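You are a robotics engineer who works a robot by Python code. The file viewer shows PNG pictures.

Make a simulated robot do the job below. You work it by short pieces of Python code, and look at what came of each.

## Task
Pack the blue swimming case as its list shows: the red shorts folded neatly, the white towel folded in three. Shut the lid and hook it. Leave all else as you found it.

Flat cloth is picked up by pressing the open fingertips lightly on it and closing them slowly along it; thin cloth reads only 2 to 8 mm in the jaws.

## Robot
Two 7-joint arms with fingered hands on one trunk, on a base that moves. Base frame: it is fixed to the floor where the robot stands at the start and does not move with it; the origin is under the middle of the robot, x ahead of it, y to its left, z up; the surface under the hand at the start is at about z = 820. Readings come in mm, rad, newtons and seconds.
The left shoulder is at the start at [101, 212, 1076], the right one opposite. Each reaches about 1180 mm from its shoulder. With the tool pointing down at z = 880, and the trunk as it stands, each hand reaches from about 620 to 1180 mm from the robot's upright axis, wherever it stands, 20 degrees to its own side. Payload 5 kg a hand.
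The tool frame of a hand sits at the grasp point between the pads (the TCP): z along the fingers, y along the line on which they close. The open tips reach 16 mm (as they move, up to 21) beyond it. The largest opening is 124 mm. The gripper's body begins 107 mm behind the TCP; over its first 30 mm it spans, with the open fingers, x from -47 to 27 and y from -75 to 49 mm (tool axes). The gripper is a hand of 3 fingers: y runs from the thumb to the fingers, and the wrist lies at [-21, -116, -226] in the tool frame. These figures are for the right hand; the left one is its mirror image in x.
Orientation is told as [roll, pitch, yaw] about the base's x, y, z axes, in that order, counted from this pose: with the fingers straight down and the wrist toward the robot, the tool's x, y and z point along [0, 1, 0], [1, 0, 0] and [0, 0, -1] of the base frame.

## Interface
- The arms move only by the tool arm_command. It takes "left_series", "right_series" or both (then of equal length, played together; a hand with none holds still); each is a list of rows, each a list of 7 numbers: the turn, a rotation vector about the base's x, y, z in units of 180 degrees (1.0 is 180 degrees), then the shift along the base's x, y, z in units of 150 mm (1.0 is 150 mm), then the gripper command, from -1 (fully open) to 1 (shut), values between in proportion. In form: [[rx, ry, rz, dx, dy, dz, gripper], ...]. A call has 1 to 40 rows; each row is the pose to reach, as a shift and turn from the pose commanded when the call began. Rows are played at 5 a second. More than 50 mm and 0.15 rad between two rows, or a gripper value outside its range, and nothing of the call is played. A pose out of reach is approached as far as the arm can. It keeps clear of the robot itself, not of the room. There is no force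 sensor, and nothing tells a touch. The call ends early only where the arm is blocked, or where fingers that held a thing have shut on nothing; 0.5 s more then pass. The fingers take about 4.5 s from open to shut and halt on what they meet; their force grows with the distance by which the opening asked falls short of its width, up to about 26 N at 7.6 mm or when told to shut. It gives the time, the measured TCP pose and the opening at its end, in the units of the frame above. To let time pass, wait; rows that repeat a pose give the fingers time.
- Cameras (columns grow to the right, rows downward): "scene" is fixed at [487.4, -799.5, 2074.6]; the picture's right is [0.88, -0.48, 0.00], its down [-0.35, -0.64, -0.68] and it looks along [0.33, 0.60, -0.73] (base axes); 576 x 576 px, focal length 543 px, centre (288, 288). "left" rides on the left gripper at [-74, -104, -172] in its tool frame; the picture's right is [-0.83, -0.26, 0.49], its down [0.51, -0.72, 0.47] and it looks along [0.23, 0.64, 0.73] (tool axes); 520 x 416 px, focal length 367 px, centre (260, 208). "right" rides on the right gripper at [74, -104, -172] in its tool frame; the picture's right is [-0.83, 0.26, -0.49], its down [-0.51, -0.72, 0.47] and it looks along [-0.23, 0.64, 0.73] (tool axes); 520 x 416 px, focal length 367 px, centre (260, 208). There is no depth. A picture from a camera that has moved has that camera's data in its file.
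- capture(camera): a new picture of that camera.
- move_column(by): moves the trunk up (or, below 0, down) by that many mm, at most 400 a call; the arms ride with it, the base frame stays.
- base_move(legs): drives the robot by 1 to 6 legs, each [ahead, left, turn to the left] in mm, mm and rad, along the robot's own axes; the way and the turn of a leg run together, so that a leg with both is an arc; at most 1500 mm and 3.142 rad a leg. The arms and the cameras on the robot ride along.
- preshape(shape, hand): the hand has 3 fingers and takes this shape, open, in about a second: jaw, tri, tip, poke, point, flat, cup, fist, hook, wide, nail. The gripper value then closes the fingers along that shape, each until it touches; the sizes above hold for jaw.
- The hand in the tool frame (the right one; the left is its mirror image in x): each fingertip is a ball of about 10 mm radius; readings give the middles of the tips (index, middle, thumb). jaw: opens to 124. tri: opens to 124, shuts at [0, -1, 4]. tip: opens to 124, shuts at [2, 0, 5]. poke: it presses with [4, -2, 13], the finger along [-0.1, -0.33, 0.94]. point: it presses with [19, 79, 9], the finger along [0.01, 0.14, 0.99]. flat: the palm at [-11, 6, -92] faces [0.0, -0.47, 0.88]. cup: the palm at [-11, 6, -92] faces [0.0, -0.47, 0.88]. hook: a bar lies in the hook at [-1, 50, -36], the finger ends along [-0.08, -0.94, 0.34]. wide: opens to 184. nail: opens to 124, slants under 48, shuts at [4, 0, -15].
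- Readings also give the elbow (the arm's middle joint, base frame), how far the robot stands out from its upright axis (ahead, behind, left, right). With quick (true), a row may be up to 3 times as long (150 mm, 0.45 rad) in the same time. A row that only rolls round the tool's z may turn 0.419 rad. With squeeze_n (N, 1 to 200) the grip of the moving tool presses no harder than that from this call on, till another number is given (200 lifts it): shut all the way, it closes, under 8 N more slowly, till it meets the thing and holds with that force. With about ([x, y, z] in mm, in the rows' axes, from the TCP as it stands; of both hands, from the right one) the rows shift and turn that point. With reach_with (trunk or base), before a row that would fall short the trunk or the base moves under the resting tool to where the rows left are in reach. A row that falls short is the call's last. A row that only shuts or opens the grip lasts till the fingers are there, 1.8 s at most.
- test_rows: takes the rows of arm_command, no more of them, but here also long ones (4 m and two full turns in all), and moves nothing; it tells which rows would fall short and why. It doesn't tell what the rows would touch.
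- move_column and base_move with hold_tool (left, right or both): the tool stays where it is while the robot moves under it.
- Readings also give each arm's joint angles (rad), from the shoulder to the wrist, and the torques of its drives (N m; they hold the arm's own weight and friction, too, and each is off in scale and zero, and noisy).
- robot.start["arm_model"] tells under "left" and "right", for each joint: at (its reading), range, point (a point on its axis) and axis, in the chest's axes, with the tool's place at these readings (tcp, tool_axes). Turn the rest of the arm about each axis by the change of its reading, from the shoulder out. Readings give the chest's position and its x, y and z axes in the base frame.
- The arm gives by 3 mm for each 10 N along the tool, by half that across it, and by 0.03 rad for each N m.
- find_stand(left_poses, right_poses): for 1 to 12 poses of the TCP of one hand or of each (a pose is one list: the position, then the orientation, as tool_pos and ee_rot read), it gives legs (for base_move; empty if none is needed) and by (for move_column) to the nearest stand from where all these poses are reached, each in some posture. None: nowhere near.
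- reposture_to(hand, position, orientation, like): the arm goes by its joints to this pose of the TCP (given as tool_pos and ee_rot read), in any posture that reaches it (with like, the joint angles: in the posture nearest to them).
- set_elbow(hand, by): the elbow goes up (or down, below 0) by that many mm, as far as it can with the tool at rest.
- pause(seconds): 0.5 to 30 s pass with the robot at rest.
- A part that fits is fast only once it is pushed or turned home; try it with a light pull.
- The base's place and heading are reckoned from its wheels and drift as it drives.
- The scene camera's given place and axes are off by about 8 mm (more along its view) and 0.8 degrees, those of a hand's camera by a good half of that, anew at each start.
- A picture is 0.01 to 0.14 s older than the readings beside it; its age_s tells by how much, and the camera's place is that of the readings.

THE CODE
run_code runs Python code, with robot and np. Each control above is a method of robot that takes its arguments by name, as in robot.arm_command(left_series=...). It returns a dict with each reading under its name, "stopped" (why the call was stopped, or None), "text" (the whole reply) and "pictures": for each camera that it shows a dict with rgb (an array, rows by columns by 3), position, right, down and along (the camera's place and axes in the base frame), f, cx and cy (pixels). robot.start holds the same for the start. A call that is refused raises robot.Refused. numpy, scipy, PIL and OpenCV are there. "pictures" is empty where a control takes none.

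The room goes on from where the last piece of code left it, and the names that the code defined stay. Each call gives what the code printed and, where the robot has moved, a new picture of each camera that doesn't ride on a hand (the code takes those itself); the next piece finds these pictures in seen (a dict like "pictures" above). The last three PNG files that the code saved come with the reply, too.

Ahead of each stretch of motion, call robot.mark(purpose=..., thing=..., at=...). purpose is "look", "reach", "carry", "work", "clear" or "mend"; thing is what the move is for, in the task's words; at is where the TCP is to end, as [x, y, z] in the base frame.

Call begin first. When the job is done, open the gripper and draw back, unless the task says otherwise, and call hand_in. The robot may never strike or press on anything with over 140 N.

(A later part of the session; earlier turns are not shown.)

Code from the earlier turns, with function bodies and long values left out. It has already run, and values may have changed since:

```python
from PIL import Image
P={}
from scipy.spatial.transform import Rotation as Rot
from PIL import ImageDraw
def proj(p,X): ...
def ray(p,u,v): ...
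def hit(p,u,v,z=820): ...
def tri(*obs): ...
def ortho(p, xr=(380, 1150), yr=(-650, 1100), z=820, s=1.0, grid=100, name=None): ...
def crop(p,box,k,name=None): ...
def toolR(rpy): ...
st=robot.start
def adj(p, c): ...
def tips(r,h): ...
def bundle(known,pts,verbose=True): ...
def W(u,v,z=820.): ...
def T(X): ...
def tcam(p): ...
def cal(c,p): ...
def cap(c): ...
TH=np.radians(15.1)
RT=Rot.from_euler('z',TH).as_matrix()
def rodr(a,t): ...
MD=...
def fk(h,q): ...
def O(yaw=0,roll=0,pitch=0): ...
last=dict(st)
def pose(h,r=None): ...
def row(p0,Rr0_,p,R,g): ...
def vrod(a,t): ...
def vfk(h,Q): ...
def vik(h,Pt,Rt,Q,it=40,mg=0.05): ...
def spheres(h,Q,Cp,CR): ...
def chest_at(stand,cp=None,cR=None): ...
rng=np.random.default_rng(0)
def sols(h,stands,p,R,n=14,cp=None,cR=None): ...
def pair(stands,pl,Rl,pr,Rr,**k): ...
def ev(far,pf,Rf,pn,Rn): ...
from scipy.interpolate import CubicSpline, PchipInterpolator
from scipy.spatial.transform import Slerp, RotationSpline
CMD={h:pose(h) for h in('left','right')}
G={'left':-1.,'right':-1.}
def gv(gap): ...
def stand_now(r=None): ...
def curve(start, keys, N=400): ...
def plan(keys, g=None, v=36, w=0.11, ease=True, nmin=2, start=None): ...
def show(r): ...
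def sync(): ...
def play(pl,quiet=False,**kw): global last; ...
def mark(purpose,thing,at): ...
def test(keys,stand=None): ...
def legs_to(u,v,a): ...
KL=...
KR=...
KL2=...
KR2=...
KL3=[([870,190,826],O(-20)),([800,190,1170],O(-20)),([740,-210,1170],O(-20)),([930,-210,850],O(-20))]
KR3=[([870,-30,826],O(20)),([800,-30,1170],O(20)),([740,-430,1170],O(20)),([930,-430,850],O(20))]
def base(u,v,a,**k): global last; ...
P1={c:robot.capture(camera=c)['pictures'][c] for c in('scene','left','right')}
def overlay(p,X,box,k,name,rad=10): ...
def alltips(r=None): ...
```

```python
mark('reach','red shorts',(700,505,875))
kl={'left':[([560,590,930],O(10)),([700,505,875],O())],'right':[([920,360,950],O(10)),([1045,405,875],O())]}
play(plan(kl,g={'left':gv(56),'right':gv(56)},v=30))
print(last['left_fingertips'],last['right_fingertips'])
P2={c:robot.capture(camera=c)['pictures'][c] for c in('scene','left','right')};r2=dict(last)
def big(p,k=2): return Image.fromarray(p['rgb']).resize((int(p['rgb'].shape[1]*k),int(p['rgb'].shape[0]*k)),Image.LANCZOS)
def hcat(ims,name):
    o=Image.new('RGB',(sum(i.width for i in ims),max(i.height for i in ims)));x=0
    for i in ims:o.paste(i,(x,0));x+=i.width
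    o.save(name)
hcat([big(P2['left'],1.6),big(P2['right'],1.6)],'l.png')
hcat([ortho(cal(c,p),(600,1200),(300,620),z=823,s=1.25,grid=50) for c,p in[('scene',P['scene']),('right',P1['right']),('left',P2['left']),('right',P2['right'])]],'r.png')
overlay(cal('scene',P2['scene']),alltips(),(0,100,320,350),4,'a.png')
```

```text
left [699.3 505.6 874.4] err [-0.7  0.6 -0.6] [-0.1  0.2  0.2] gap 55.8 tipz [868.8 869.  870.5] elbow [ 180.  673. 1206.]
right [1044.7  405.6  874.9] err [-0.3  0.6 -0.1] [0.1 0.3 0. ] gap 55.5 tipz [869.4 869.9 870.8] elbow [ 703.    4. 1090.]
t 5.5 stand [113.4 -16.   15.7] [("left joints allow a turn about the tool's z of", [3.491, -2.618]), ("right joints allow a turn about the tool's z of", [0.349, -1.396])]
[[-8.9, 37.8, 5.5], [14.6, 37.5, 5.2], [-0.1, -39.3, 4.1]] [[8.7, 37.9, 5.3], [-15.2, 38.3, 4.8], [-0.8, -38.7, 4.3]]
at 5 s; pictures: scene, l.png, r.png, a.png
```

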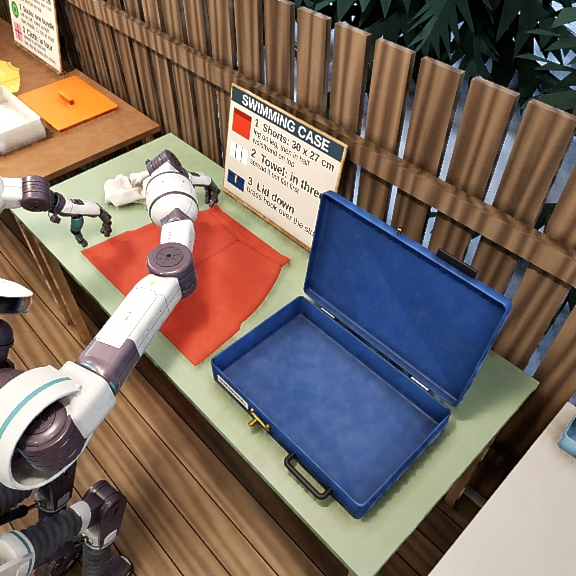

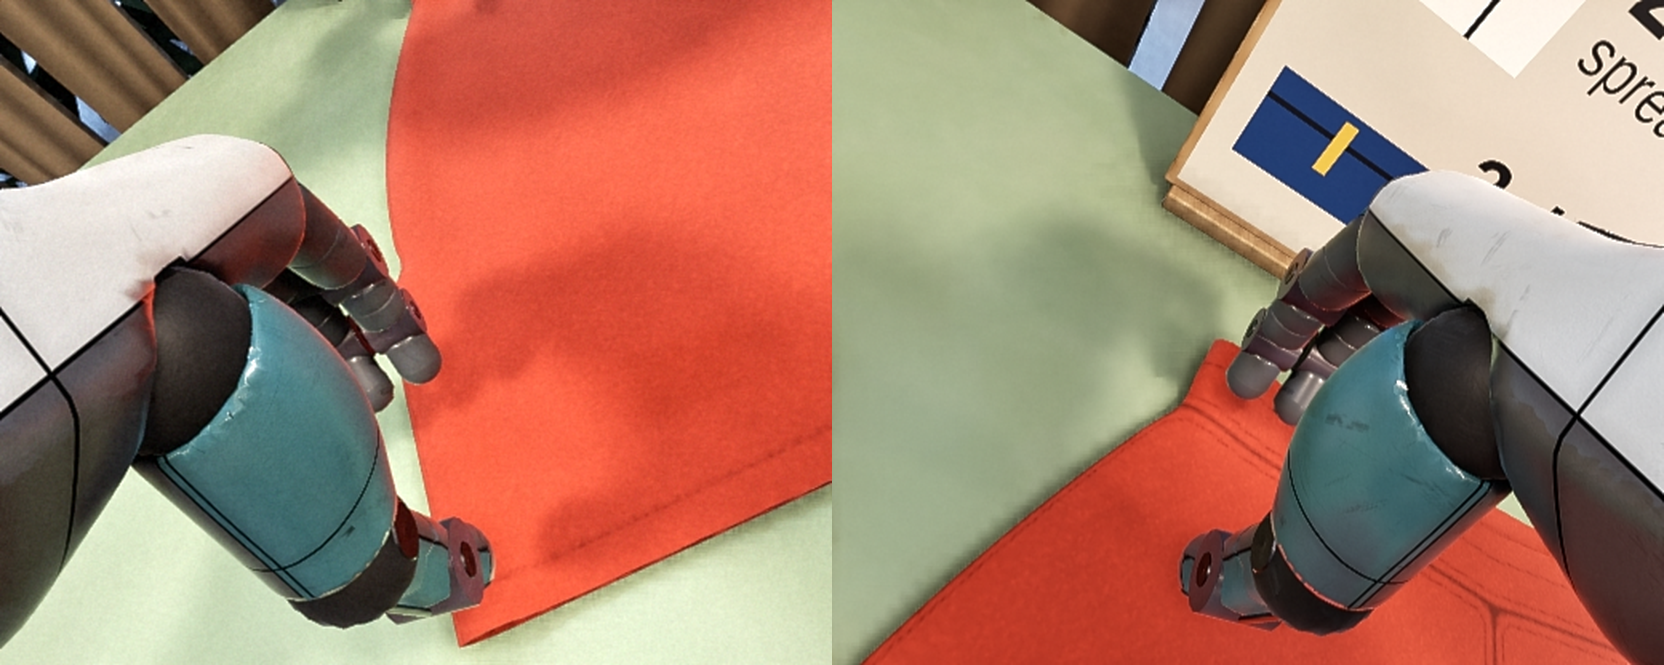

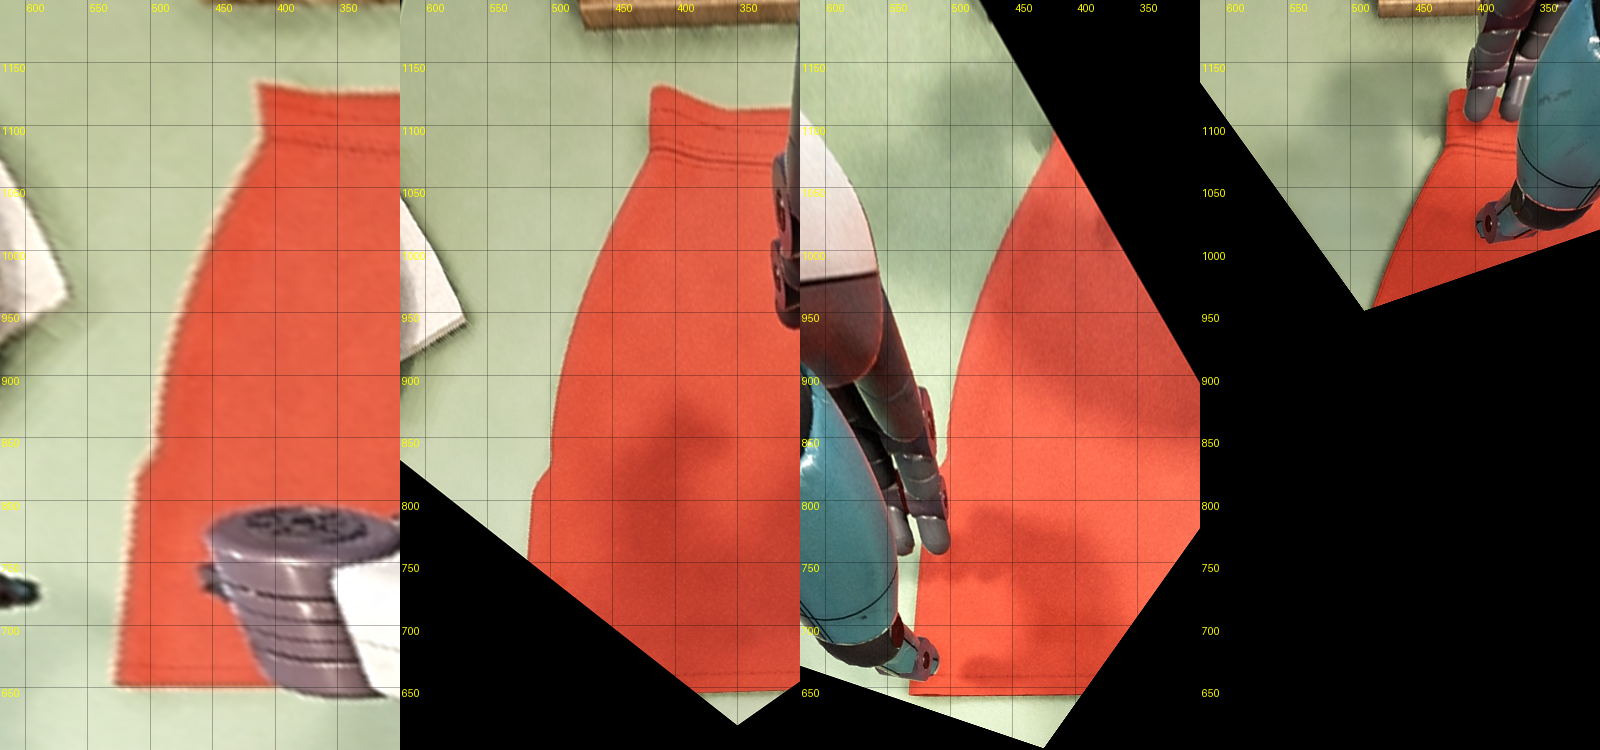

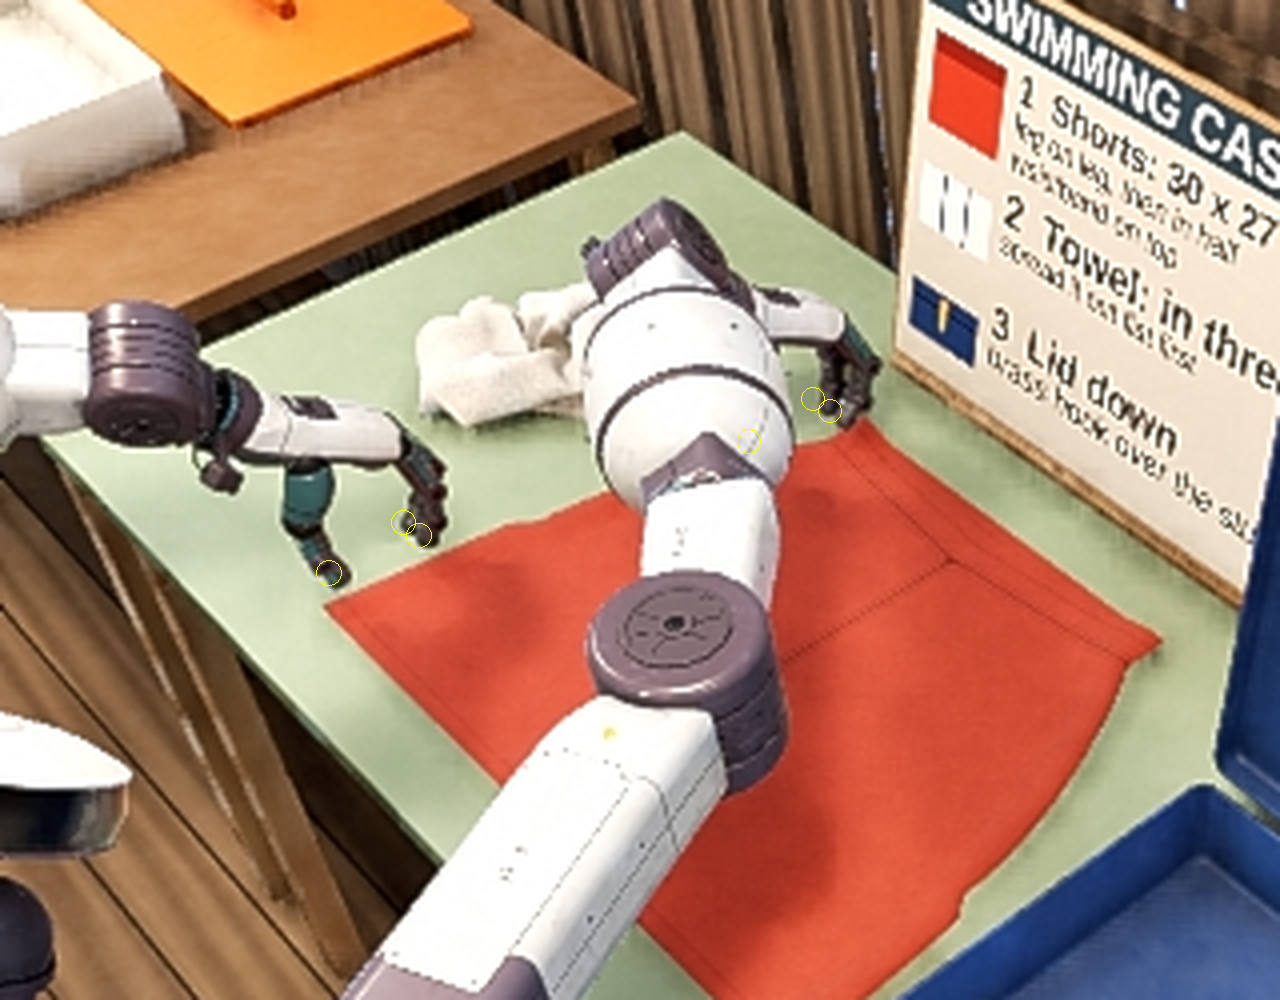

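```python
mark('reach','red shorts',(698,511,835))
def tq(r=None): 
    r=r or last
    for h in('left','right'): print('  ',h,r[h+'_joint torques'],r[h+'_fingertips'])
tq()
play(plan({'left':[([698,511,850],O()),([698,511,836],O())],'right':[([1047,416,850],O(-8)),([1047,416,836],O(-8))]},v=10));tq()
```

```text
left [26.94, 17.76, 20.65, -3.43, -0.29, 1.4, 0.45] [[-8.9, 37.8, 5.5], [14.6, 37.5, 5.2], [-0.1, -39.3, 4.1]]
   right [78.3, -1.69, 14.65, 0.38, -1.26, 0.9, 0.33] [[8.7, 37.9, 5.3], [-15.2, 38.3, 4.8], [-0.8, -38.7, 4.3]]
left [698.1 511.8 837.1] err [0.1 0.8 1.1] [-0.2  0.2  0.2] gap 55.8 tipz [831.5 831.7 833.2] elbow [ 185.  677. 1192.]
right [1046.9  417.2  836.8] err [-0.1  1.2  0.8] [-0.2 -0.2  0. ] gap 55.5 tipz [831.6 832.2 832.3] elbow [ 683.   46. 1069.]
t 7.4 stand [113.4 -16.   15.7] [("left joints allow a turn about the tool's z of", [3.491, -2.618]), ("right joints allow a turn about the tool's z of", [0.175, -1.396])]
   left [26.32, 17.09, 18.47, -2.6, -0.04, 1.11, 0.3] [[-8.9, 37.8, 5.5], [14.6, 37.5, 5.2], [-0.1, -39.3, 4.1]]
   right [74.94, -2.06, 11.1, 0.19, -0.68, 0.19, 0.4] [[8.7, 37.9, 5.3], [-15.2, 38.3, 4.8], [-0.8, -38.7, 4.3]]
at 7 s; pictures: scene
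```

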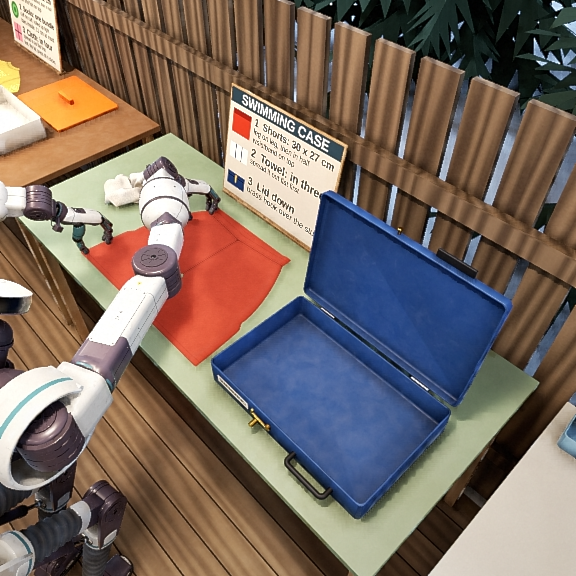

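```python
play(plan({'left':[([698,511,833],O())],'right':[([1047,416,833],O(-8))]},v=10));tq()
def hands(name='l.png',k=1.6):
    global HL,HR
    HL=cap('left');HR=cap('right');hcat([big(HL,k),big(HR,k)],name)
hands()
```

```text
left [698.1 511.3 836.9] err [0.1 0.3 3.9] [-0.1  0.2  0.2] gap 56.1 tipz [831.9 832.4 833. ] elbow [ 186.  677. 1192.]
right [1046.9  417.2  836.5] err [-0.1  1.2  3.5] [ 0.1 -0.2  0. ] gap 55.2 tipz [831.3 831.8 832.1] elbow [ 682.   45. 1069.]
t 8.5 stand [113.4 -16.   15.7] [("left joints allow a turn about the tool's z of", [3.491, -2.618]), ("right joints allow a turn about the tool's z of", [0.175, -1.396])]
   left [23.43, 16.69, 16.8, -1.73, 0.11, 1.04, 0.4] [[-8.7, 38.6, 4.9], [15.5, 37.0, 4.3], [-0.1, -39.3, 4.1]]
   right [69.55, -1.93, 11.01, 0.4, -0.01, 0.04, 0.3] [[8.1, 36.5, 5.3], [-15.8, 37.1, 4.8], [-0.8, -38.7, 4.3]]
at 8 s; pictures: scene, l.png
```

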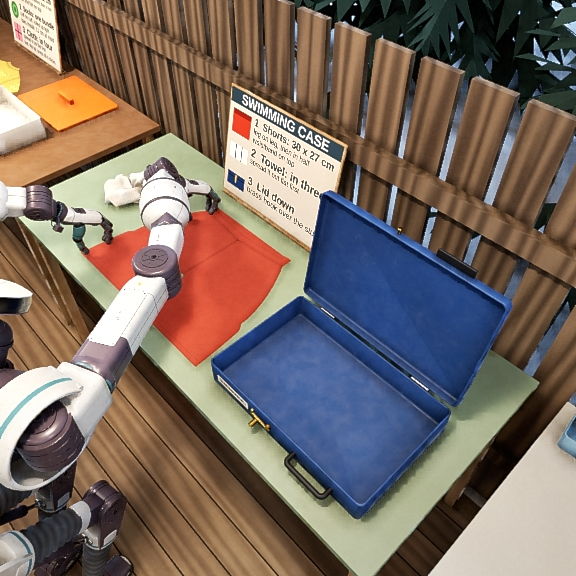

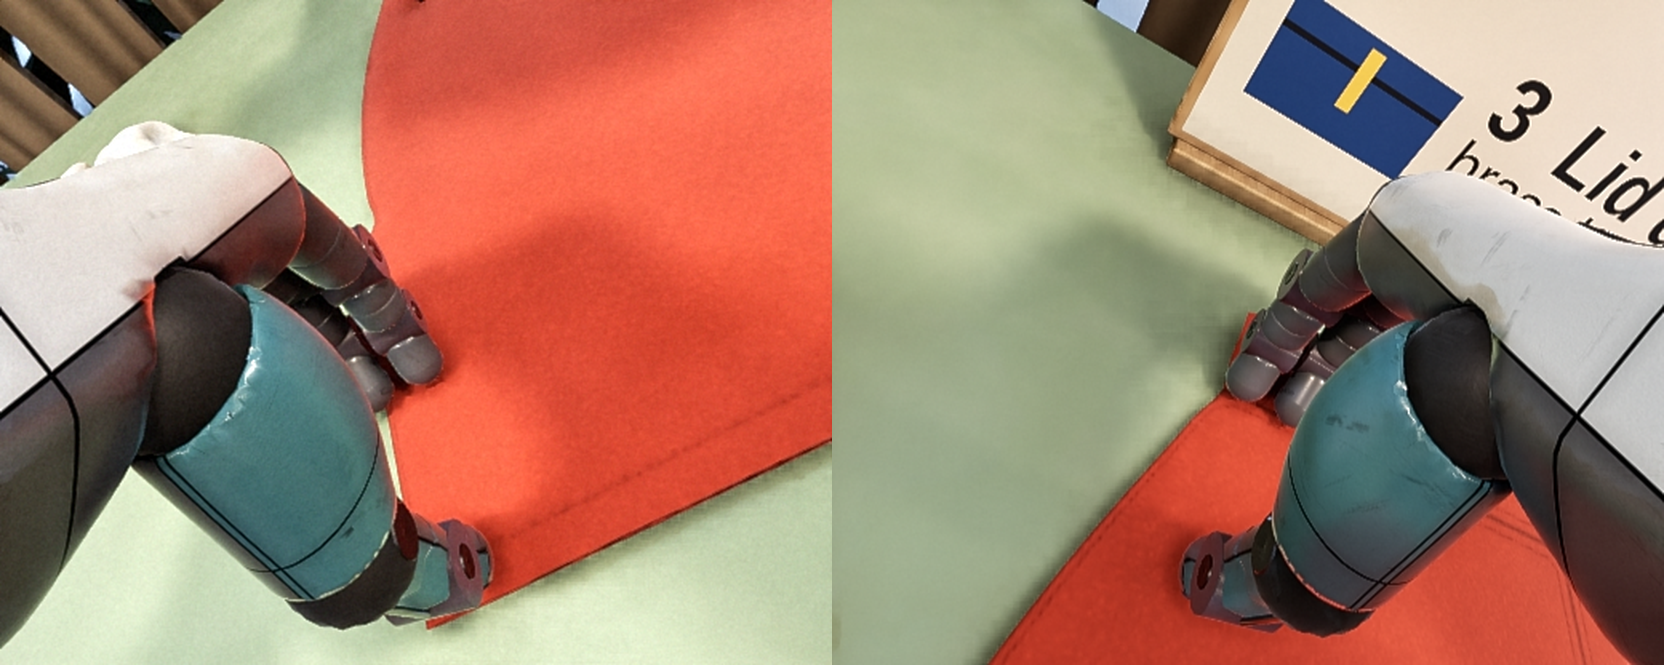

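```python
def grip(gaps,n=12,dz=0,hold=2,**kw):
    pl={}
    for h,gp in gaps.items():
        g1=gv(gp);pl[h]=[(CMD[h][0]+[0,0,dz*min(1,(i+1)/n)],CMD[h][1],G[h]+(g1-G[h])*min(1,(i+1)/n)) for i in range(n+hold)]
    return play(pl,**kw)
mark('work','red shorts',(698,511,835))
grip({'left':0,'right':0},n=12,dz=1.0,hold=1);tq();hands()
```

```text
left [700.1 511.7 836.9] err [2.1 0.7 2.9] [-0.2 -0.5  0.2] gap 9.9 tipz [830.5 833.1 838.4] elbow [ 184.  677. 1190.]
right [1043.5  419.   835.3] err [-3.5  3.   1.3] [0.3 0.4 0.2] gap 7.8 tipz [831.  834.1 833.4] elbow [ 683.   44. 1068.]
t 13.1 stand [113.5 -15.9  15.7] [("left joints allow a turn about the tool's z of", [3.491, -2.618]), ("right joints allow a turn about the tool's z of", [0.175, -1.396])]
   left [22.89, 14.91, 14.7, -1.66, 0.5, -0.34, 0.05] [[-9.7, 17.5, 6.6], [16.1, 13.5, 3.9], [-1.0, -3.1, -1.5]]
   right [77.86, 1.6, 10.19, -3.24, -3.36, 0.73, 0.46] [[7.9, 8.5, 4.3], [-14.9, 6.4, 1.1], [0.1, -8.8, 2.0]]
at 13 s; pictures: scene, l.png
```

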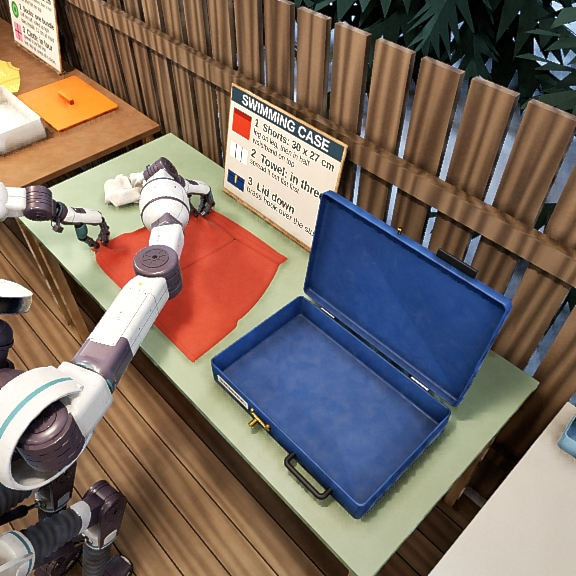

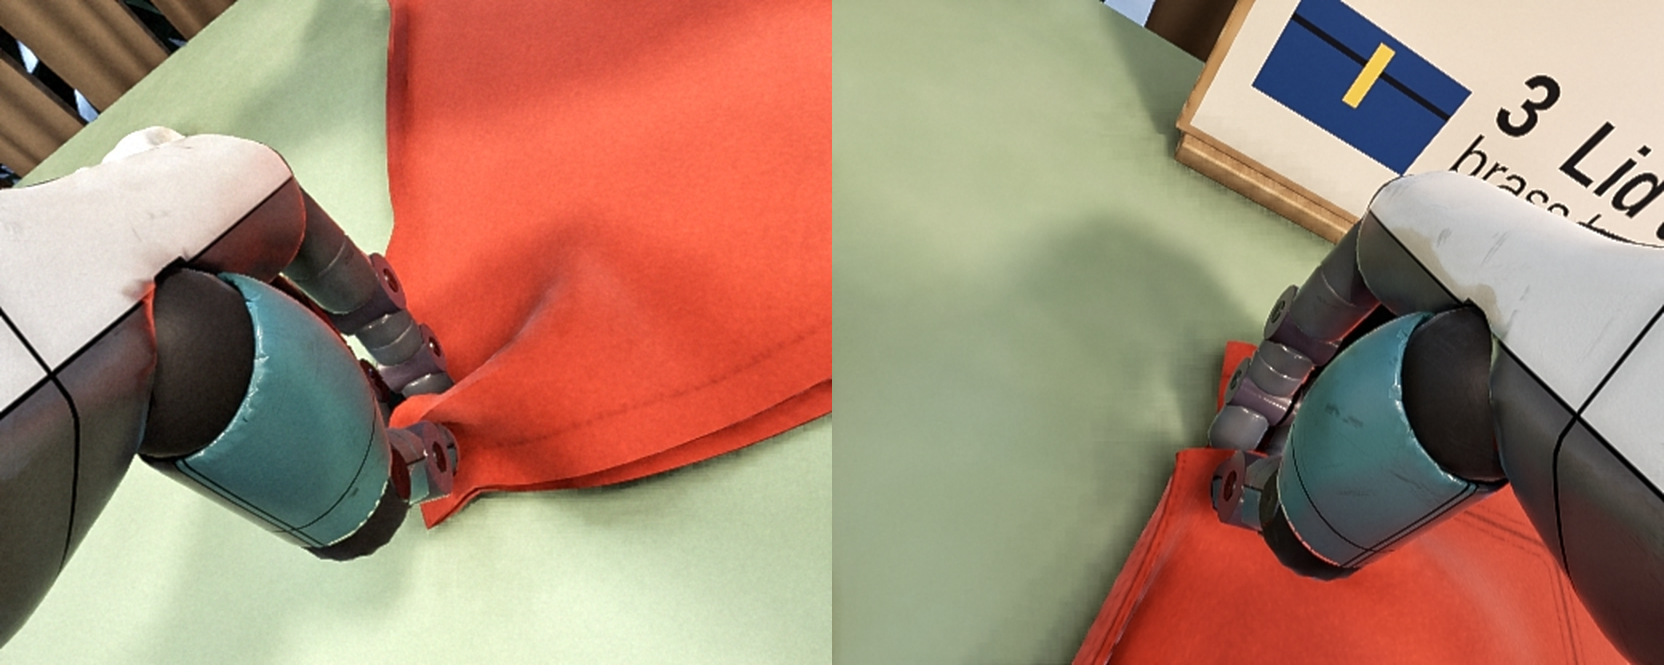

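```python
S=cap('scene')
hcat([ortho(cal('scene',P2['scene']),(570,1200),(-200,600),z=823,s=1,grid=50),ortho(S,(570,1200),(-200,600),z=823,s=1,grid=50)],'a.png')
hcat([ortho(HL,(570,1200),(200,600),z=823,s=1.5,grid=50),ortho(HR,(570,1200),(200,600),z=823,s=1.5,grid=50)],'l.png')
```

```text
at 13 s; pictures: a.png, l.png
```

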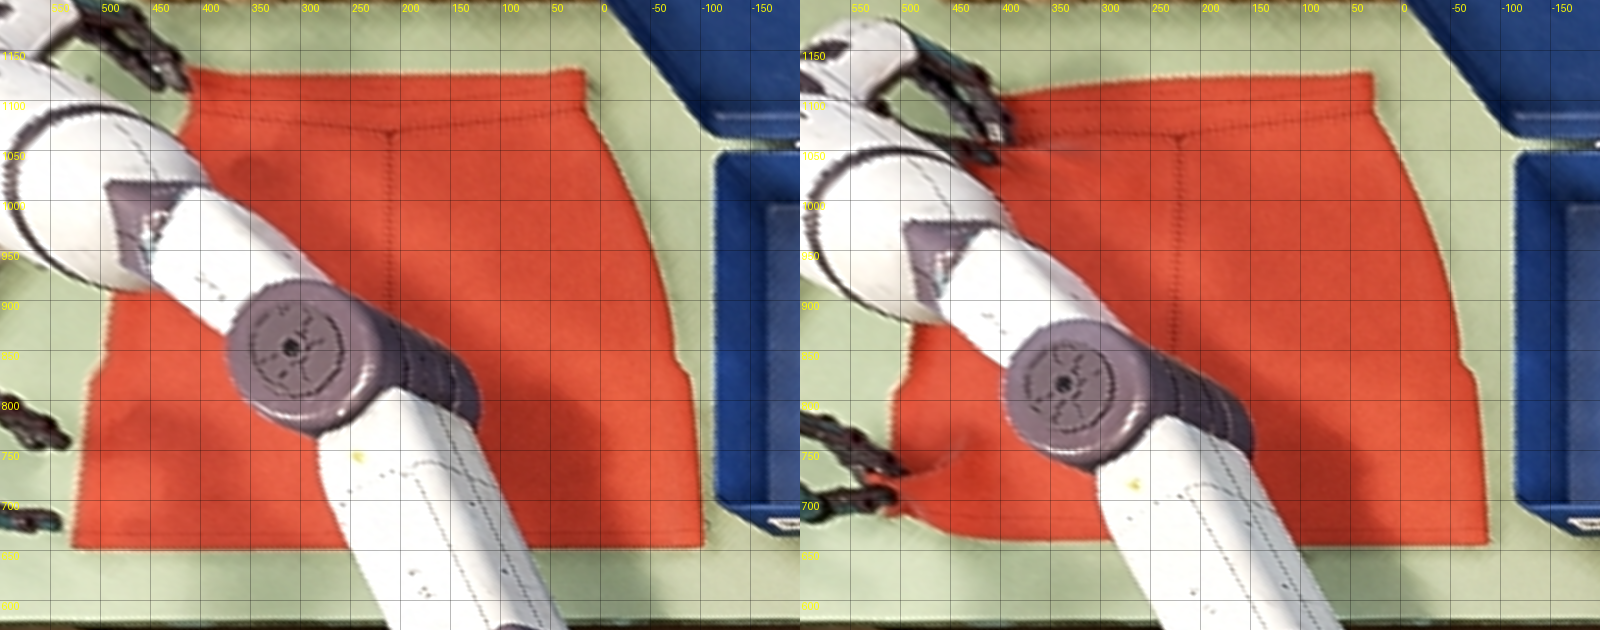

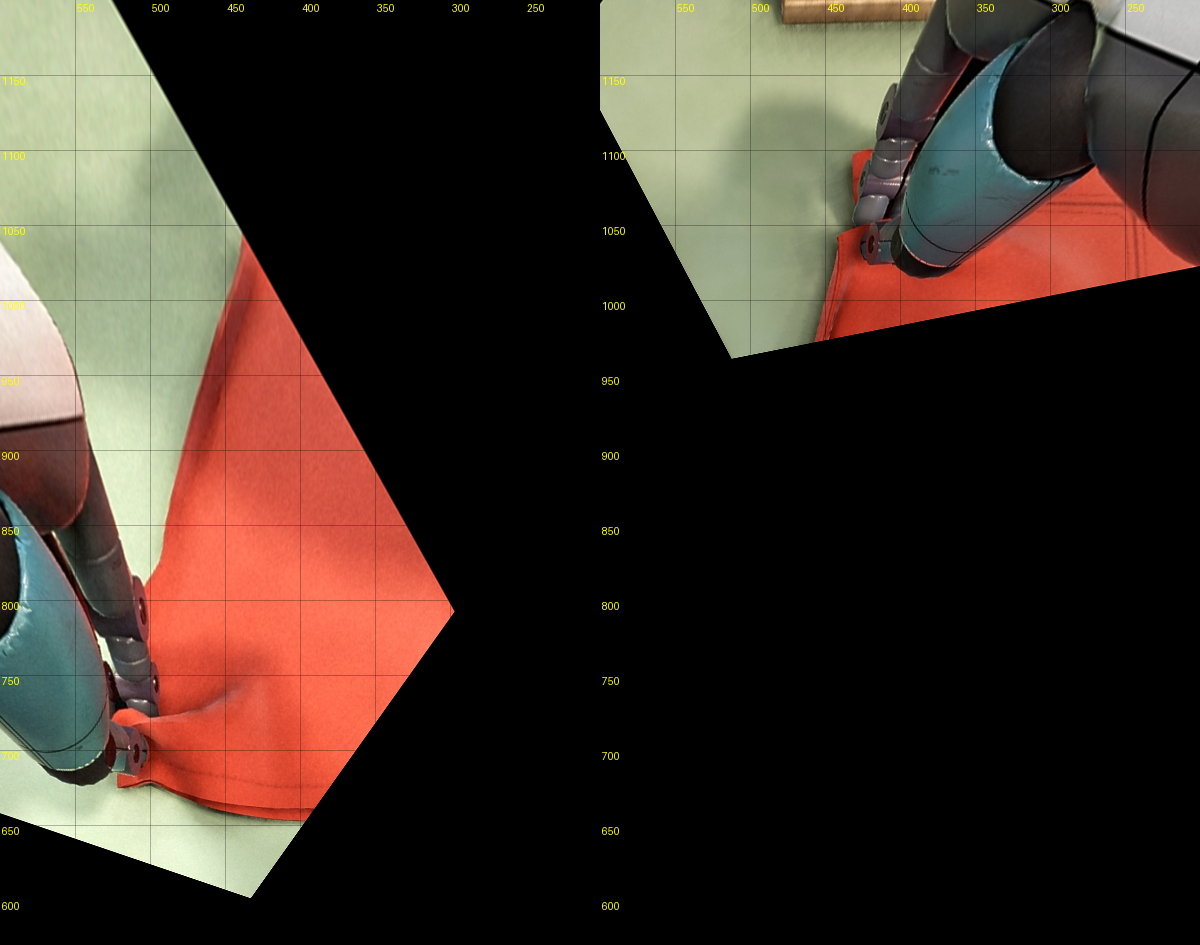

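```python
def f1(th):
    t=np.radians(th);a=min(1,th/22);a=a*a*(3-2*a);s=th/180
    return ([698+18*a,228+283*np.cos(t),834+272*np.sin(t)+14*s],O(0,42*s)),([1047-22*a,235+181*np.cos(t),834+168*np.sin(t)+16*s],O(-8+12*s,50*s))
ks=[f1(t) for t in range(10,171,10)]
print(test({'left':[k[0] for k in ks],'right':[k[1] for k in ks]}))
mark('work','red shorts',ks[9][0][0])
play(plan({'left':[k[0] for k in ks[:10]],'right':[k[1] for k in ks[:10]]},v=26))
S=cap('scene');crop(S,(20,100,340,400),3.5,'a.png');hands()
```

```text
['left hand would fall short: row 10, 11, 12, 13, 14, 15, 16, 17 (row 10: joint 2 at its end (1 is at the shoulder); short by 13.0 mm and 0.017 rad; the last pose is in reach with the trunk moved by -50.0 mm; with reach_with the robot looks for a place from which the rows are in reach)']
time: 18.4
left_tool_pos: [641.4, 372.5, 1110.4]
left_ee_rot: [0.393, 0.0, 0.262]
left_finger_gap: 6.8
left_shape: jaw
left_fingertips: [[-10.6, 16.5, 5.1], [16.0, 11.4, 2.4], [-1.5, -3.0, -0.5]]
left_joint angles: [-0.419, 2.559, 1.616, 2.1, 1.365, -1.728, 1.051]
left_joint torques: [37.04, 3.51, 18.54, -6.26, -1.41, 0.72, 0.37]
left_elbow: [284.9, 632.1, 1282.9]
left hand out of reach, approached as far as the arm can: row 20 (row 20: joint 2 at its end (1 is at the shoulder); short by 6.0 mm and 0.0 rad)
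right_tool_pos: [935.7, 468.4, 1007.7]
right_ee_rot: [0.475, 0.012, 0.244]
right_finger_gap: 4.7
right_shape: jaw
right_fingertips: [[9.0, 8.3, 2.9], [-14.7, 6.4, 1.7], [0.3, -7.6, 1.8]]
right_joint angles: [2.243, 0.579, -1.354, 1.534, 1.087, -1.213, 1.452]
right_joint torques: [70.59, -1.27, 22.47, 0.36, -1.18, 1.61, 0.23]
right_elbow: [787.9, -102.9, 1097.1]
left joints allow a turn about the tool's z of: [1.396, 0.0]
right joints allow a turn about the tool's z of: [2.094, -2.618]
trunk travel left (down, up): [-264.0, 299.0]
robot x, y, heading: [113.8, 14.2, 0.538]
stands out: [1000.0, 300.0, 520.0, 530.0]
chest position: [186.4, 54.9, 1088.0]
chest axes: [[0.6883, 0.4116, -0.5974], [-0.5133, 0.8582, -0.0001], [0.5127, 0.3067, 0.8019]]
left [ 716.3  192.6 1110.4] err [ 0.3 13.7  0.8] [-0.8  0.  -0.1] gap 6.8 tipz [1101.6 1114.3 1110.3] elbow [ 440.  536. 1283.]
right [1025.4  208.5 1007.7] err [ 0.4  4.9 -0.6] [-0.6  0.1  0.1] gap 4.7 tipz [1009.1  999.4 1006.3] elbow [ 734. -305. 1097.]
t 18.4 stand [113.6 -15.9  15.7] [('left hand out of reach, approached as far as the arm can', 'row 20 (row 20: joint 2 at its end (1 is at the shoulder); short by 6.0 mm and 0.0 rad)'), ("left joints allow a turn about the tool's z of", [1.396, 0.0]), ("right joints allow a turn about the tool's z of", [2.094, -2.618])]
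Traceback (most recent call last):
  File "code17", line 8, in <module>
    play(plan({'left':[k[0] for k in ks[:10]],'right':[k[1] for k in ks[:10]]},v=26))
    ~~~~^^^^^^^^^^^^^^^^^^^^^^^^^^^^^^^^^^^^^^^^^^^^^^^^^^^^^^^^^^^^^^^^^^^^^^^^^^^^^
  File "code9", line 51, in play
    print(r['text']);show(r);sync();raise RuntimeError('stopped')
                                    ^^^^^^^^^^^^^^^^^^^^^^^^^^^^^
RuntimeError: stopped
at 19 s; pictures: scene
```

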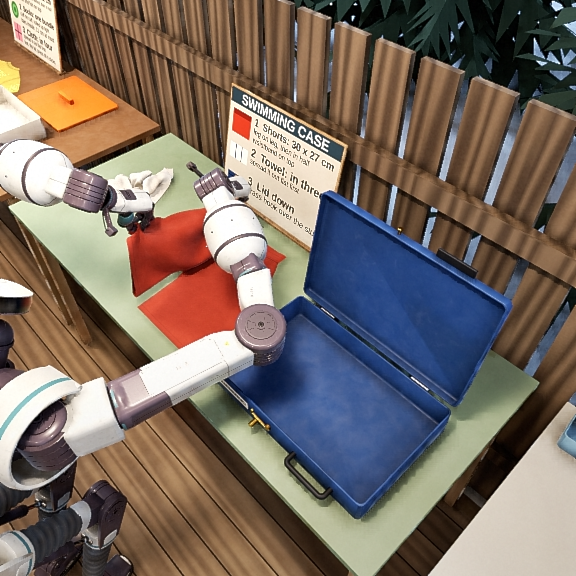

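```python
def chest(r=None):
    r=r or last;return T(r['chest position']),RT.T@np.array(r['chest axes']).T
def selfmotion(h,q0,p,R,sgn,n=60,r=None):
    Cp,CR=chest(r);Pt=(CR.T@(np.array(p)-Cp))[None];Rt=(CR.T@R)[None];q=np.array(q0)[None];out=[];prev=None
    for i in range(n):
        pp,RR,ps,ax=vfk(h,q);J=np.concatenate([np.cross(ax,pp[:,None]-ps)/300,ax],2)[0].T
        nv=np.linalg.svd(J)[2][-1]
        if prev is None: nv=nv*sgn*np.sign(nv[0])
        elif nv@prev<0: nv=-nv
        prev=nv;q,ok=vik(h,Pt,Rt,q+0.15*nv,6,mg=-0.5)
        rg=MD[h]['rg'];out.append((q[0].round(2),(CR@vfk(h,q)[2][0,3]+Cp).round(0),np.minimum(q[0]-rg[:,0],rg[:,1]-q[0]).min().round(2)))
    return out
for sg in(1,-1):
    for o in selfmotion('left',last['left_joint angles'],*CMD['left'],sg,36)[::2]: print(sg,*o)
for th in(130,170):
    a=sols('left',[stand_now()],*f1(th)[0],n=60)[0];Cp,CR=chest()
    for i in np.argsort(a[0][:,0])[::3]: print(th,a[0][i].round(2),a[1][i,3].round(0))
print(test({'left':[k[0] for k in ks[10:]],'right':[k[1] for k in ks[10:]]}))
S=cap('scene');crop(S,(20,100,340,400),3.5,'a.png');hands()
```

```text
1 [-0.34  2.56  1.52  2.1   1.4  -1.65  1.06] [ 424.  532. 1309.] 0.01
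1 [-0.17  2.58  1.34  2.1   1.48 -1.5   1.08] [ 391.  515. 1362.] -0.01
1 [-0.01  2.62  1.16  2.1   1.55 -1.35  1.09] [ 358.  487. 1411.] -0.06
1 [ 0.14  2.7   0.99  2.1   1.64 -1.19  1.09] [ 325.  448. 1457.] -0.13
1 [ 0.28  2.79  0.84  2.1   1.73 -1.02  1.07] [ 293.  397. 1496.] -0.23
1 [ 0.39  2.91  0.7   2.1   1.84 -0.85  1.02] [ 265.  337. 1526.] -0.34
1 [ 0.49  3.03  0.58  2.1   1.98 -0.69  0.94] [ 243.  272. 1543.] -0.47
1 [ 0.53  3.07  0.53  2.1   2.07 -0.62  0.88] [ 230.  254. 1548.] -0.5
1 [ 0.53  3.07  0.52  2.1   2.08 -0.61  0.87] [ 227.  253. 1548.] -0.5
1 [ 0.53  3.07  0.52  2.1   2.09 -0.61  0.87] [ 227.  253. 1548.] -0.5
1 [ 0.53  3.07  0.52  2.1   2.09 -0.61  0.87] [ 226.  253. 1548.] -0.5
1 [ 0.53  3.07  0.52  2.1   2.09 -0.61  0.87] [ 226.  253. 1548.] -0.5
1 [ 0.53  3.07  0.52  2.1   2.09 -0.61  0.87] [ 226.  253. 1548.] -0.5
1 [ 0.53  3.07  0.52  2.1   2.09 -0.61  0.87] [ 226.  253. 1548.] -0.5
1 [ 0.53  3.07  0.52  2.1   2.09 -0.61  0.87] [ 226.  253. 1548.] -0.5
1 [ 0.53  3.07  0.52  2.1   2.09 -0.61  0.87] [ 226.  253. 1548.] -0.5
1 [ 0.53  3.07  0.52  2.1   2.09 -0.61  0.87] [ 226.  253. 1548.] -0.5
1 [ 0.53  3.07  0.52  2.1   2.09 -0.61  0.87] [ 226.  253. 1548.] -0.5
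-1 [-0.5   2.56  1.71  2.1   1.32 -1.8   1.03] [ 455.  539. 1255.] 0.0
-1 [-0.66  2.6   1.89  2.1   1.24 -1.94  0.99] [ 486.  535. 1199.] -0.03
-1 [-0.82  2.65  2.05  2.1   1.13 -2.09  0.92] [ 515.  520. 1143.] -0.09
-1 [-0.95  2.73  2.21  2.1   1.01 -2.22  0.84] [ 540.  495. 1088.] -0.21
-1 [-1.06  2.82  2.34  2.1   0.86 -2.34  0.72] [ 561.  461. 1039.] -0.33
-1 [-1.15  2.91  2.45  2.1   0.68 -2.44  0.57] [577. 422. 998.] -0.43
-1 [-1.23  3.    2.54  2.1   0.49 -2.51  0.41] [587. 383. 966.] -0.5
-1 [-1.27  3.07  2.6   2.1   0.33 -2.51  0.27] [591. 355. 946.] -0.5
-1 [-1.29  3.07  2.62  2.1   0.26 -2.51  0.2 ] [589. 355. 938.] -0.5
-1 [-1.29  3.07  2.63  2.1   0.24 -2.51  0.18] [588. 355. 936.] -0.5
-1 [-1.3   3.07  2.63  2.1   0.23 -2.51  0.17] [588. 355. 935.] -0.5
-1 [-1.3   3.07  2.63  2.1   0.22 -2.51  0.17] [588. 355. 934.] -0.5
-1 [-1.3   3.07  2.63  2.1   0.22 -2.51  0.17] [588. 355. 934.] -0.5
-1 [-1.3   3.07  2.63  2.1   0.22 -2.51  0.17] [588. 355. 934.] -0.5
-1 [-1.3   3.07  2.64  2.1   0.22 -2.51  0.17] [588. 355. 934.] -0.5
-1 [-1.3   3.07  2.64  2.1   0.22 -2.51  0.17] [588. 355. 934.] -0.5
-1 [-1.3   3.07  2.64  2.1   0.22 -2.51  0.17] [588. 355. 934.] -0.5
-1 [-1.3   3.07  2.64  2.1   0.22 -2.51  0.17] [588. 355. 934.] -0.5
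130 [ 2.59  0.2  -1.49  2.02  1.26 -1.96  1.24] [ 562.  392. 1254.]
130 [ 2.59  0.2  -1.49  2.02  1.26 -1.96  1.24] [ 562.  392. 1256.]
130 [ 2.59  0.2  -1.49  2.02  1.26 -1.96  1.24] [ 562.  392. 1256.]
130 [ 2.59  0.2  -1.49  2.02  1.26 -1.96  1.24] [ 562.  392. 1256.]
130 [ 2.59  0.2  -1.49  2.02  1.26 -1.96  1.24] [ 562.  392. 1256.]
130 [ 2.59  0.2  -1.49  2.02  1.26 -1.96  1.24] [ 562.  392. 1256.]
130 [ 2.59  0.2  -1.49  2.02  1.26 -1.96  1.24] [ 562.  392. 1256.]
130 [ 2.59  0.2  -1.49  2.02  1.26 -1.96  1.24] [ 562.  392. 1256.]
130 [ 2.59  0.2  -1.49  2.02  1.26 -1.96  1.24] [ 562.  392. 1256.]
130 [ 2.59  0.2  -1.49  2.02  1.26 -1.96  1.24] [ 562.  392. 1256.]
130 [ 2.59  0.2  -1.49  2.02  1.26 -1.96  1.24] [ 562.  392. 1256.]
130 [ 2.78  0.2  -1.66  2.02  1.39 -1.76  1.29] [ 525.  381. 1330.]
170 [ 2.48 -0.12 -1.75  1.9   1.15 -1.96  1.41] [ 617.  249. 1197.]
170 [ 2.49 -0.12 -1.75  1.9   1.16 -1.96  1.42] [ 616.  248. 1201.]
170 [ 2.49 -0.12 -1.75  1.9   1.16 -1.96  1.42] [ 616.  248. 1201.]
170 [ 2.49 -0.12 -1.75  1.9   1.16 -1.96  1.42] [ 616.  248. 1201.]
170 [ 2.49 -0.12 -1.75  1.9   1.16 -1.96  1.42] [ 616.  248. 1201.]
170 [ 2.49 -0.12 -1.75  1.9   1.16 -1.96  1.42] [ 616.  248. 1201.]
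170 [ 2.49 -0.12 -1.75  1.9   1.16 -1.96  1.42] [ 616.  248. 1201.]
170 [ 2.5  -0.12 -1.75  1.9   1.16 -1.96  1.42] [ 616.  248. 1201.]
170 [ 2.5  -0.12 -1.75  1.9   1.16 -1.96  1.42] [ 616.  248. 1201.]
170 [ 2.52 -0.13 -1.77  1.9   1.18 -1.93  1.43] [ 612.  245. 1214.]
['left hand would fall short: row 1, 2, 3, 4, 5, 6, 7 (row 1: joint 2 at its end (1 is at the shoulder); short by 63.0 mm and 0.07 rad; the last pose is in reach with the trunk moved by 50.0 mm; with reach_with the robot looks for a place from which the rows are in reach)']
at 19 s; pictures: scene, a.png, l.png
```

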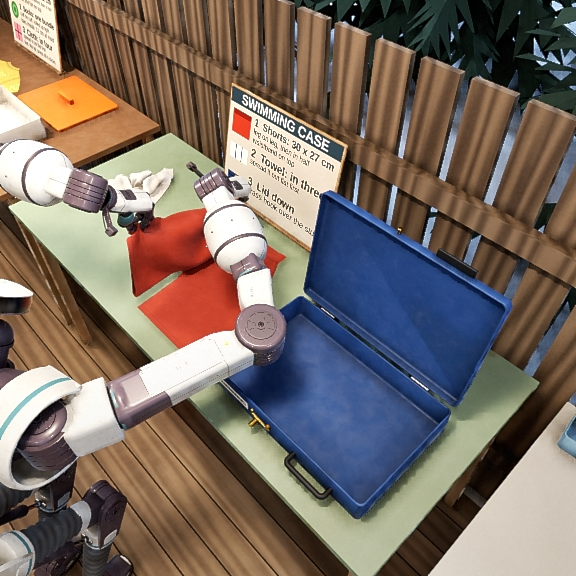

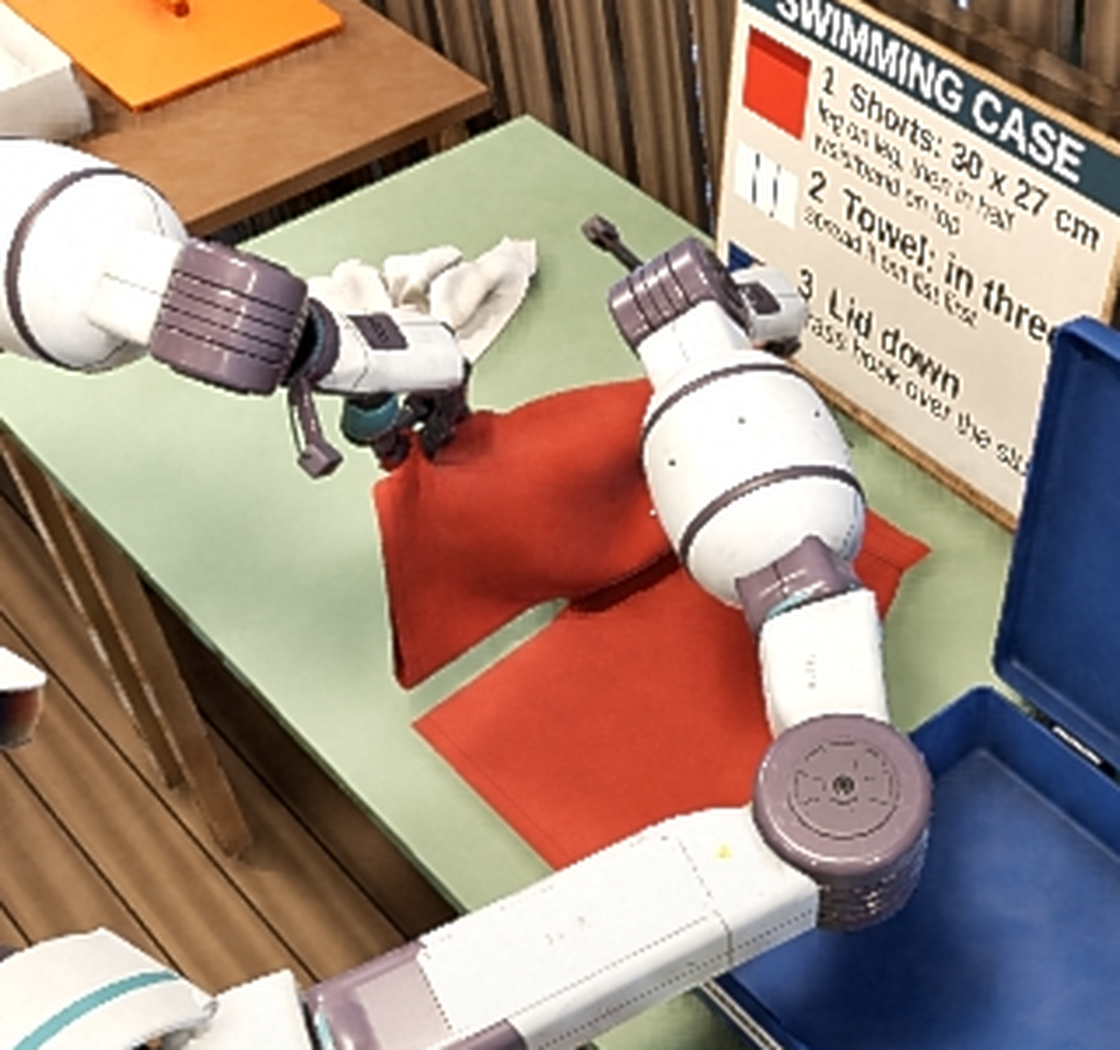

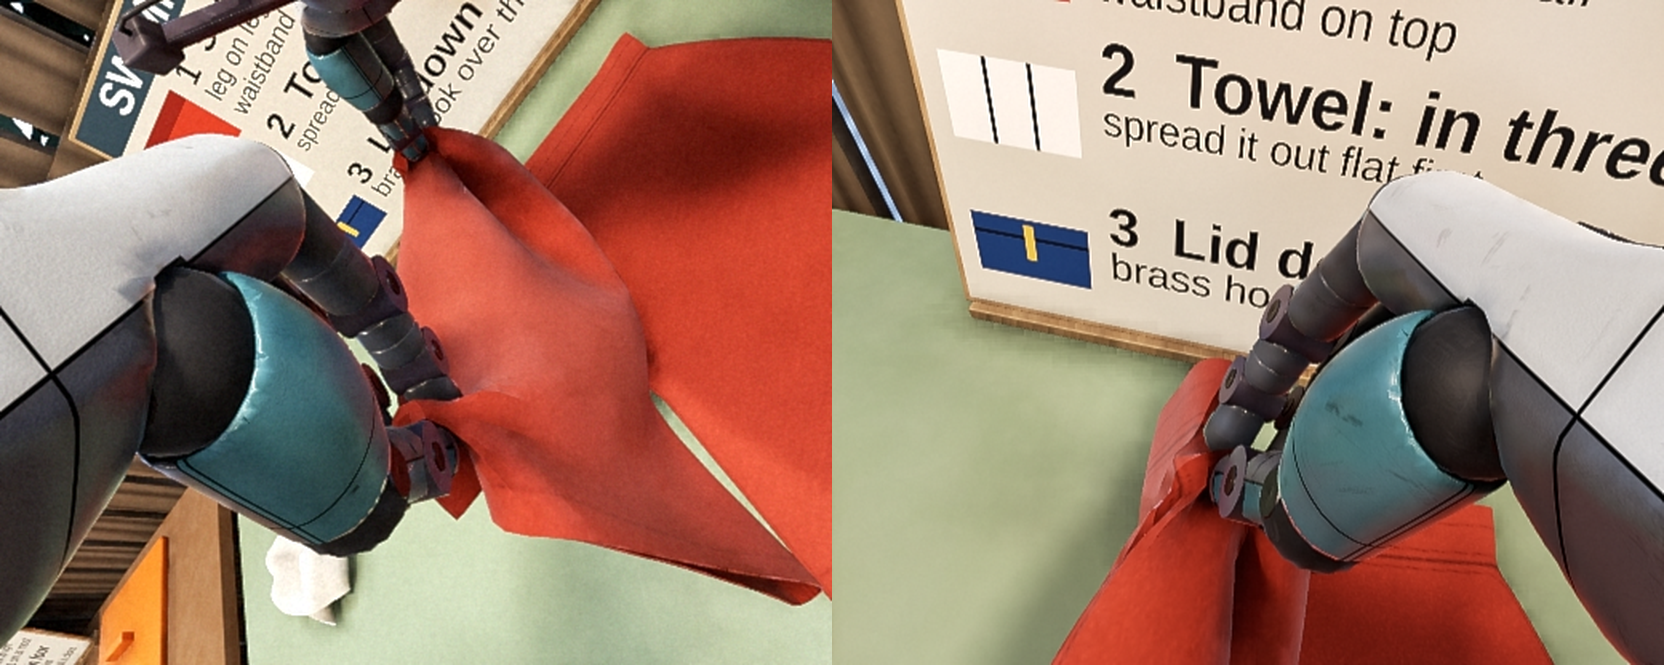

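```python
def margin(h,stands,p,R,q0,n=10,spread=0.5,cp=None,cR=None):
    rg=MD[h]['rg'];Pt=[];Rt=[]
    for s in stands:
        Cp,CR=chest_at(s,cp,cR);Pt+=[CR.T@(np.array(p,float)-Cp)]*n;Rt+=[CR.T@R]*n
    Q0=np.array(q0)+rng.normal(0,spread,(len(Pt),1))*np.array([1,0,-1,0,.3,.6,0])+rng.normal(0,.1,(len(Pt),7))
    Q,ok=vik(h,np.array(Pt),np.array(Rt),Q0,30,mg=0)
    m=np.minimum(Q-rg[:,0],rg[:,1]-Q);m[:,3]=np.minimum(Q[:,3]-0.5,rg[3,1]-Q[:,3]);m=m.min(1);m[~ok]=-1
    return m.reshape(-1,n).max(1)
stands=[(u,v,a) for u in(0,40,80,120,160) for v in range(-400,101,50) for a in(-30,-22,-15,-8,0,8,15)]
M=np.array([margin(h,stands,*f1(th)[i],last[h+'_joint angles']) for i,h in enumerate(['left','right']) for th in(98,135,175)])
m=M.min(0)
for i in np.argsort(-m)[:14]: print(stands[i],M[:,i].round(2))
```

```text
(160, -350, 15) [0.43 0.19 0.09 0.27 0.62 0.8 ]
(120, -350, 15) [0.51 0.28 0.08 0.14 0.59 0.77]
(120, -300, 8) [0.41 0.21 0.08 0.15 0.52 0.7 ]
(160, -300, 8) [0.33 0.12 0.07 0.22 0.56 0.73]
(120, -250, 0) [0.31 0.14 0.06 0.06 0.43 0.6 ]
(160, -400, 15) [0.5  0.21 0.1  0.06 0.51 0.69]
(160, -350, 8) [0.39 0.13 0.05 0.05 0.45 0.63]
(160, -250, 0) [0.23 0.06 0.04 0.14 0.47 0.63]
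(160, -200, -8) [0.15 0.01 0.01 0.05 0.38 0.54]
(120, -100, -15) [0.15 0.1  0.01 0.05 0.35 0.47]
(120, -200, 0) [0.28 0.16 0.   0.21 0.53 0.69]
(120, -150, -8) [0.2  0.12 0.   0.12 0.43 0.59]
(80, -150, -8) [0.28 0.2  0.   0.02 0.37 0.52]
(80, -200, 0) [0.36 0.25 0.   0.12 0.48 0.64]
at 19 s; pictures: none, as the robot has not moved
```

```python
stands=[(u,v,a) for u in(80,120,160) for v in range(-400,-149,50) for a in(0,8,15,22)]
PL=[f1(98)[0],([716,28,1040],O(-6,30)),([716,-52,860],O(-12,38)),([1090,195,837],O(-35)),([700,195,870],O(-35,0,-30)),([740,-210,1170],O(-20)),([930,-210,850],O(-20))]
PR=[f1(98)[1],f1(175)[1],([1090,45,837],O(35)),([700,45,870],O(35,0,-30)),([740,-430,1170],O(20)),([930,-430,850],O(20))]
M=np.array([margin(h,stands,*k,last[h+'_joint angles']) for h,K in[('left',PL),('right',PR)] for k in K])
m=M[[0,1,2,3,4,7,8,9,10]].min(0)
for i in np.argsort(-m)[:10]: print(stands[i],M[:7,i].round(2),M[7:,i].round(2))
```

```text
(120, -200, 0) [0.28 0.17 0.09 0.26 0.11 0.08 0.02] [0.21 0.69 0.34 0.3  0.35 0.66]
(160, -300, 8) [0.33 0.14 0.07 0.15 0.25 0.14 0.05] [0.22 0.73 0.42 0.37 0.29 0.46]
(160, -250, 8) [ 0.28  0.14  0.07  0.16  0.16  0.05 -1.  ] [0.35 0.79 0.54 0.28 0.3  0.47]
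(120, -250, 0) [0.31 0.16 0.12 0.27 0.2  0.18 0.11] [0.06 0.6  0.17 0.4  0.37 0.65]
(160, -350, 8) [0.39 0.15 0.06 0.15 0.35 0.26 0.14] [0.05 0.63 0.28 0.32 0.19 0.47]
(160, -200, 0) [0.2  0.09 0.05 0.34 0.04 0.09 0.04] [0.26 0.73 0.44 0.24 0.36 0.55]
(120, -250, 8) [ 0.36  0.23  0.05  0.04  0.23  0.03 -1.  ] [0.3  0.78 0.4  0.33 0.37 0.57]
(80, -200, 0) [ 0.36  0.26  0.09  0.14  0.18  0.06 -1.  ] [0.12 0.64 0.03 0.37 0.43 0.78]
(160, -250, 0) [0.23 0.07 0.03 0.36 0.13 0.21 0.15] [0.13 0.63 0.32 0.35 0.32 0.54]
(120, -300, 8) [0.41 0.23 0.17 0.02 0.32 0.13 0.  ] [0.15 0.7  0.23 0.42 0.25 0.57]
at 19 s; pictures: none, as the robot has not moved
```

```python
mark('mend','red shorts',CMD['left'][0])
base(122,-222,0,hold_tool='both')
print(last['left_joint angles'],last['right_joint angles'])
def f1b(th):
    l,r=f1(th);s=(th-98)/80
    return (l[0],O(-12*s,23+15*s)),r
ks=[f1b(t) for t in (110,120,130,140,150,160,170,176)]
print(test({'left':[k[0] for k in ks],'right':[k[1] for k in ks]}))
S=cap('scene');overlay(S,alltips(),(20,100,340,400),3.5,'a.png');hands()
hcat([ortho(HL,(570,1200),(-250,350),z=823,s=1.2,grid=50),ortho(S,(570,1200),(-250,350),z=823,s=1.2,grid=50)],'r.png')
```

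```text
left [ 716.2  197.2 1110.4] err [0. 0. 0.] [0. 0. 0.] gap 6.8 tipz [1101.6 1114.3 1110.3] elbow [ 345.  449. 1155.]
right [1025.7  213.  1008.6] err [0. 0. 0.] [0. 0. 0.] gap 4.7 tipz [1010.1 1000.3 1007.2] elbow [ 673. -273. 1119.]
t 23.7 stand [ 1.184e+02 -2.230e+02 -1.000e-01] []
[-0.36, 1.806, 1.59, 2.217, 1.299, -1.751, 0.623] [2.292, -0.264, -1.36, 0.817, 1.072, -1.108, 1.33]
['every row is in reach']
at 24 s; pictures: scene, a.png, l.png, r.png
```

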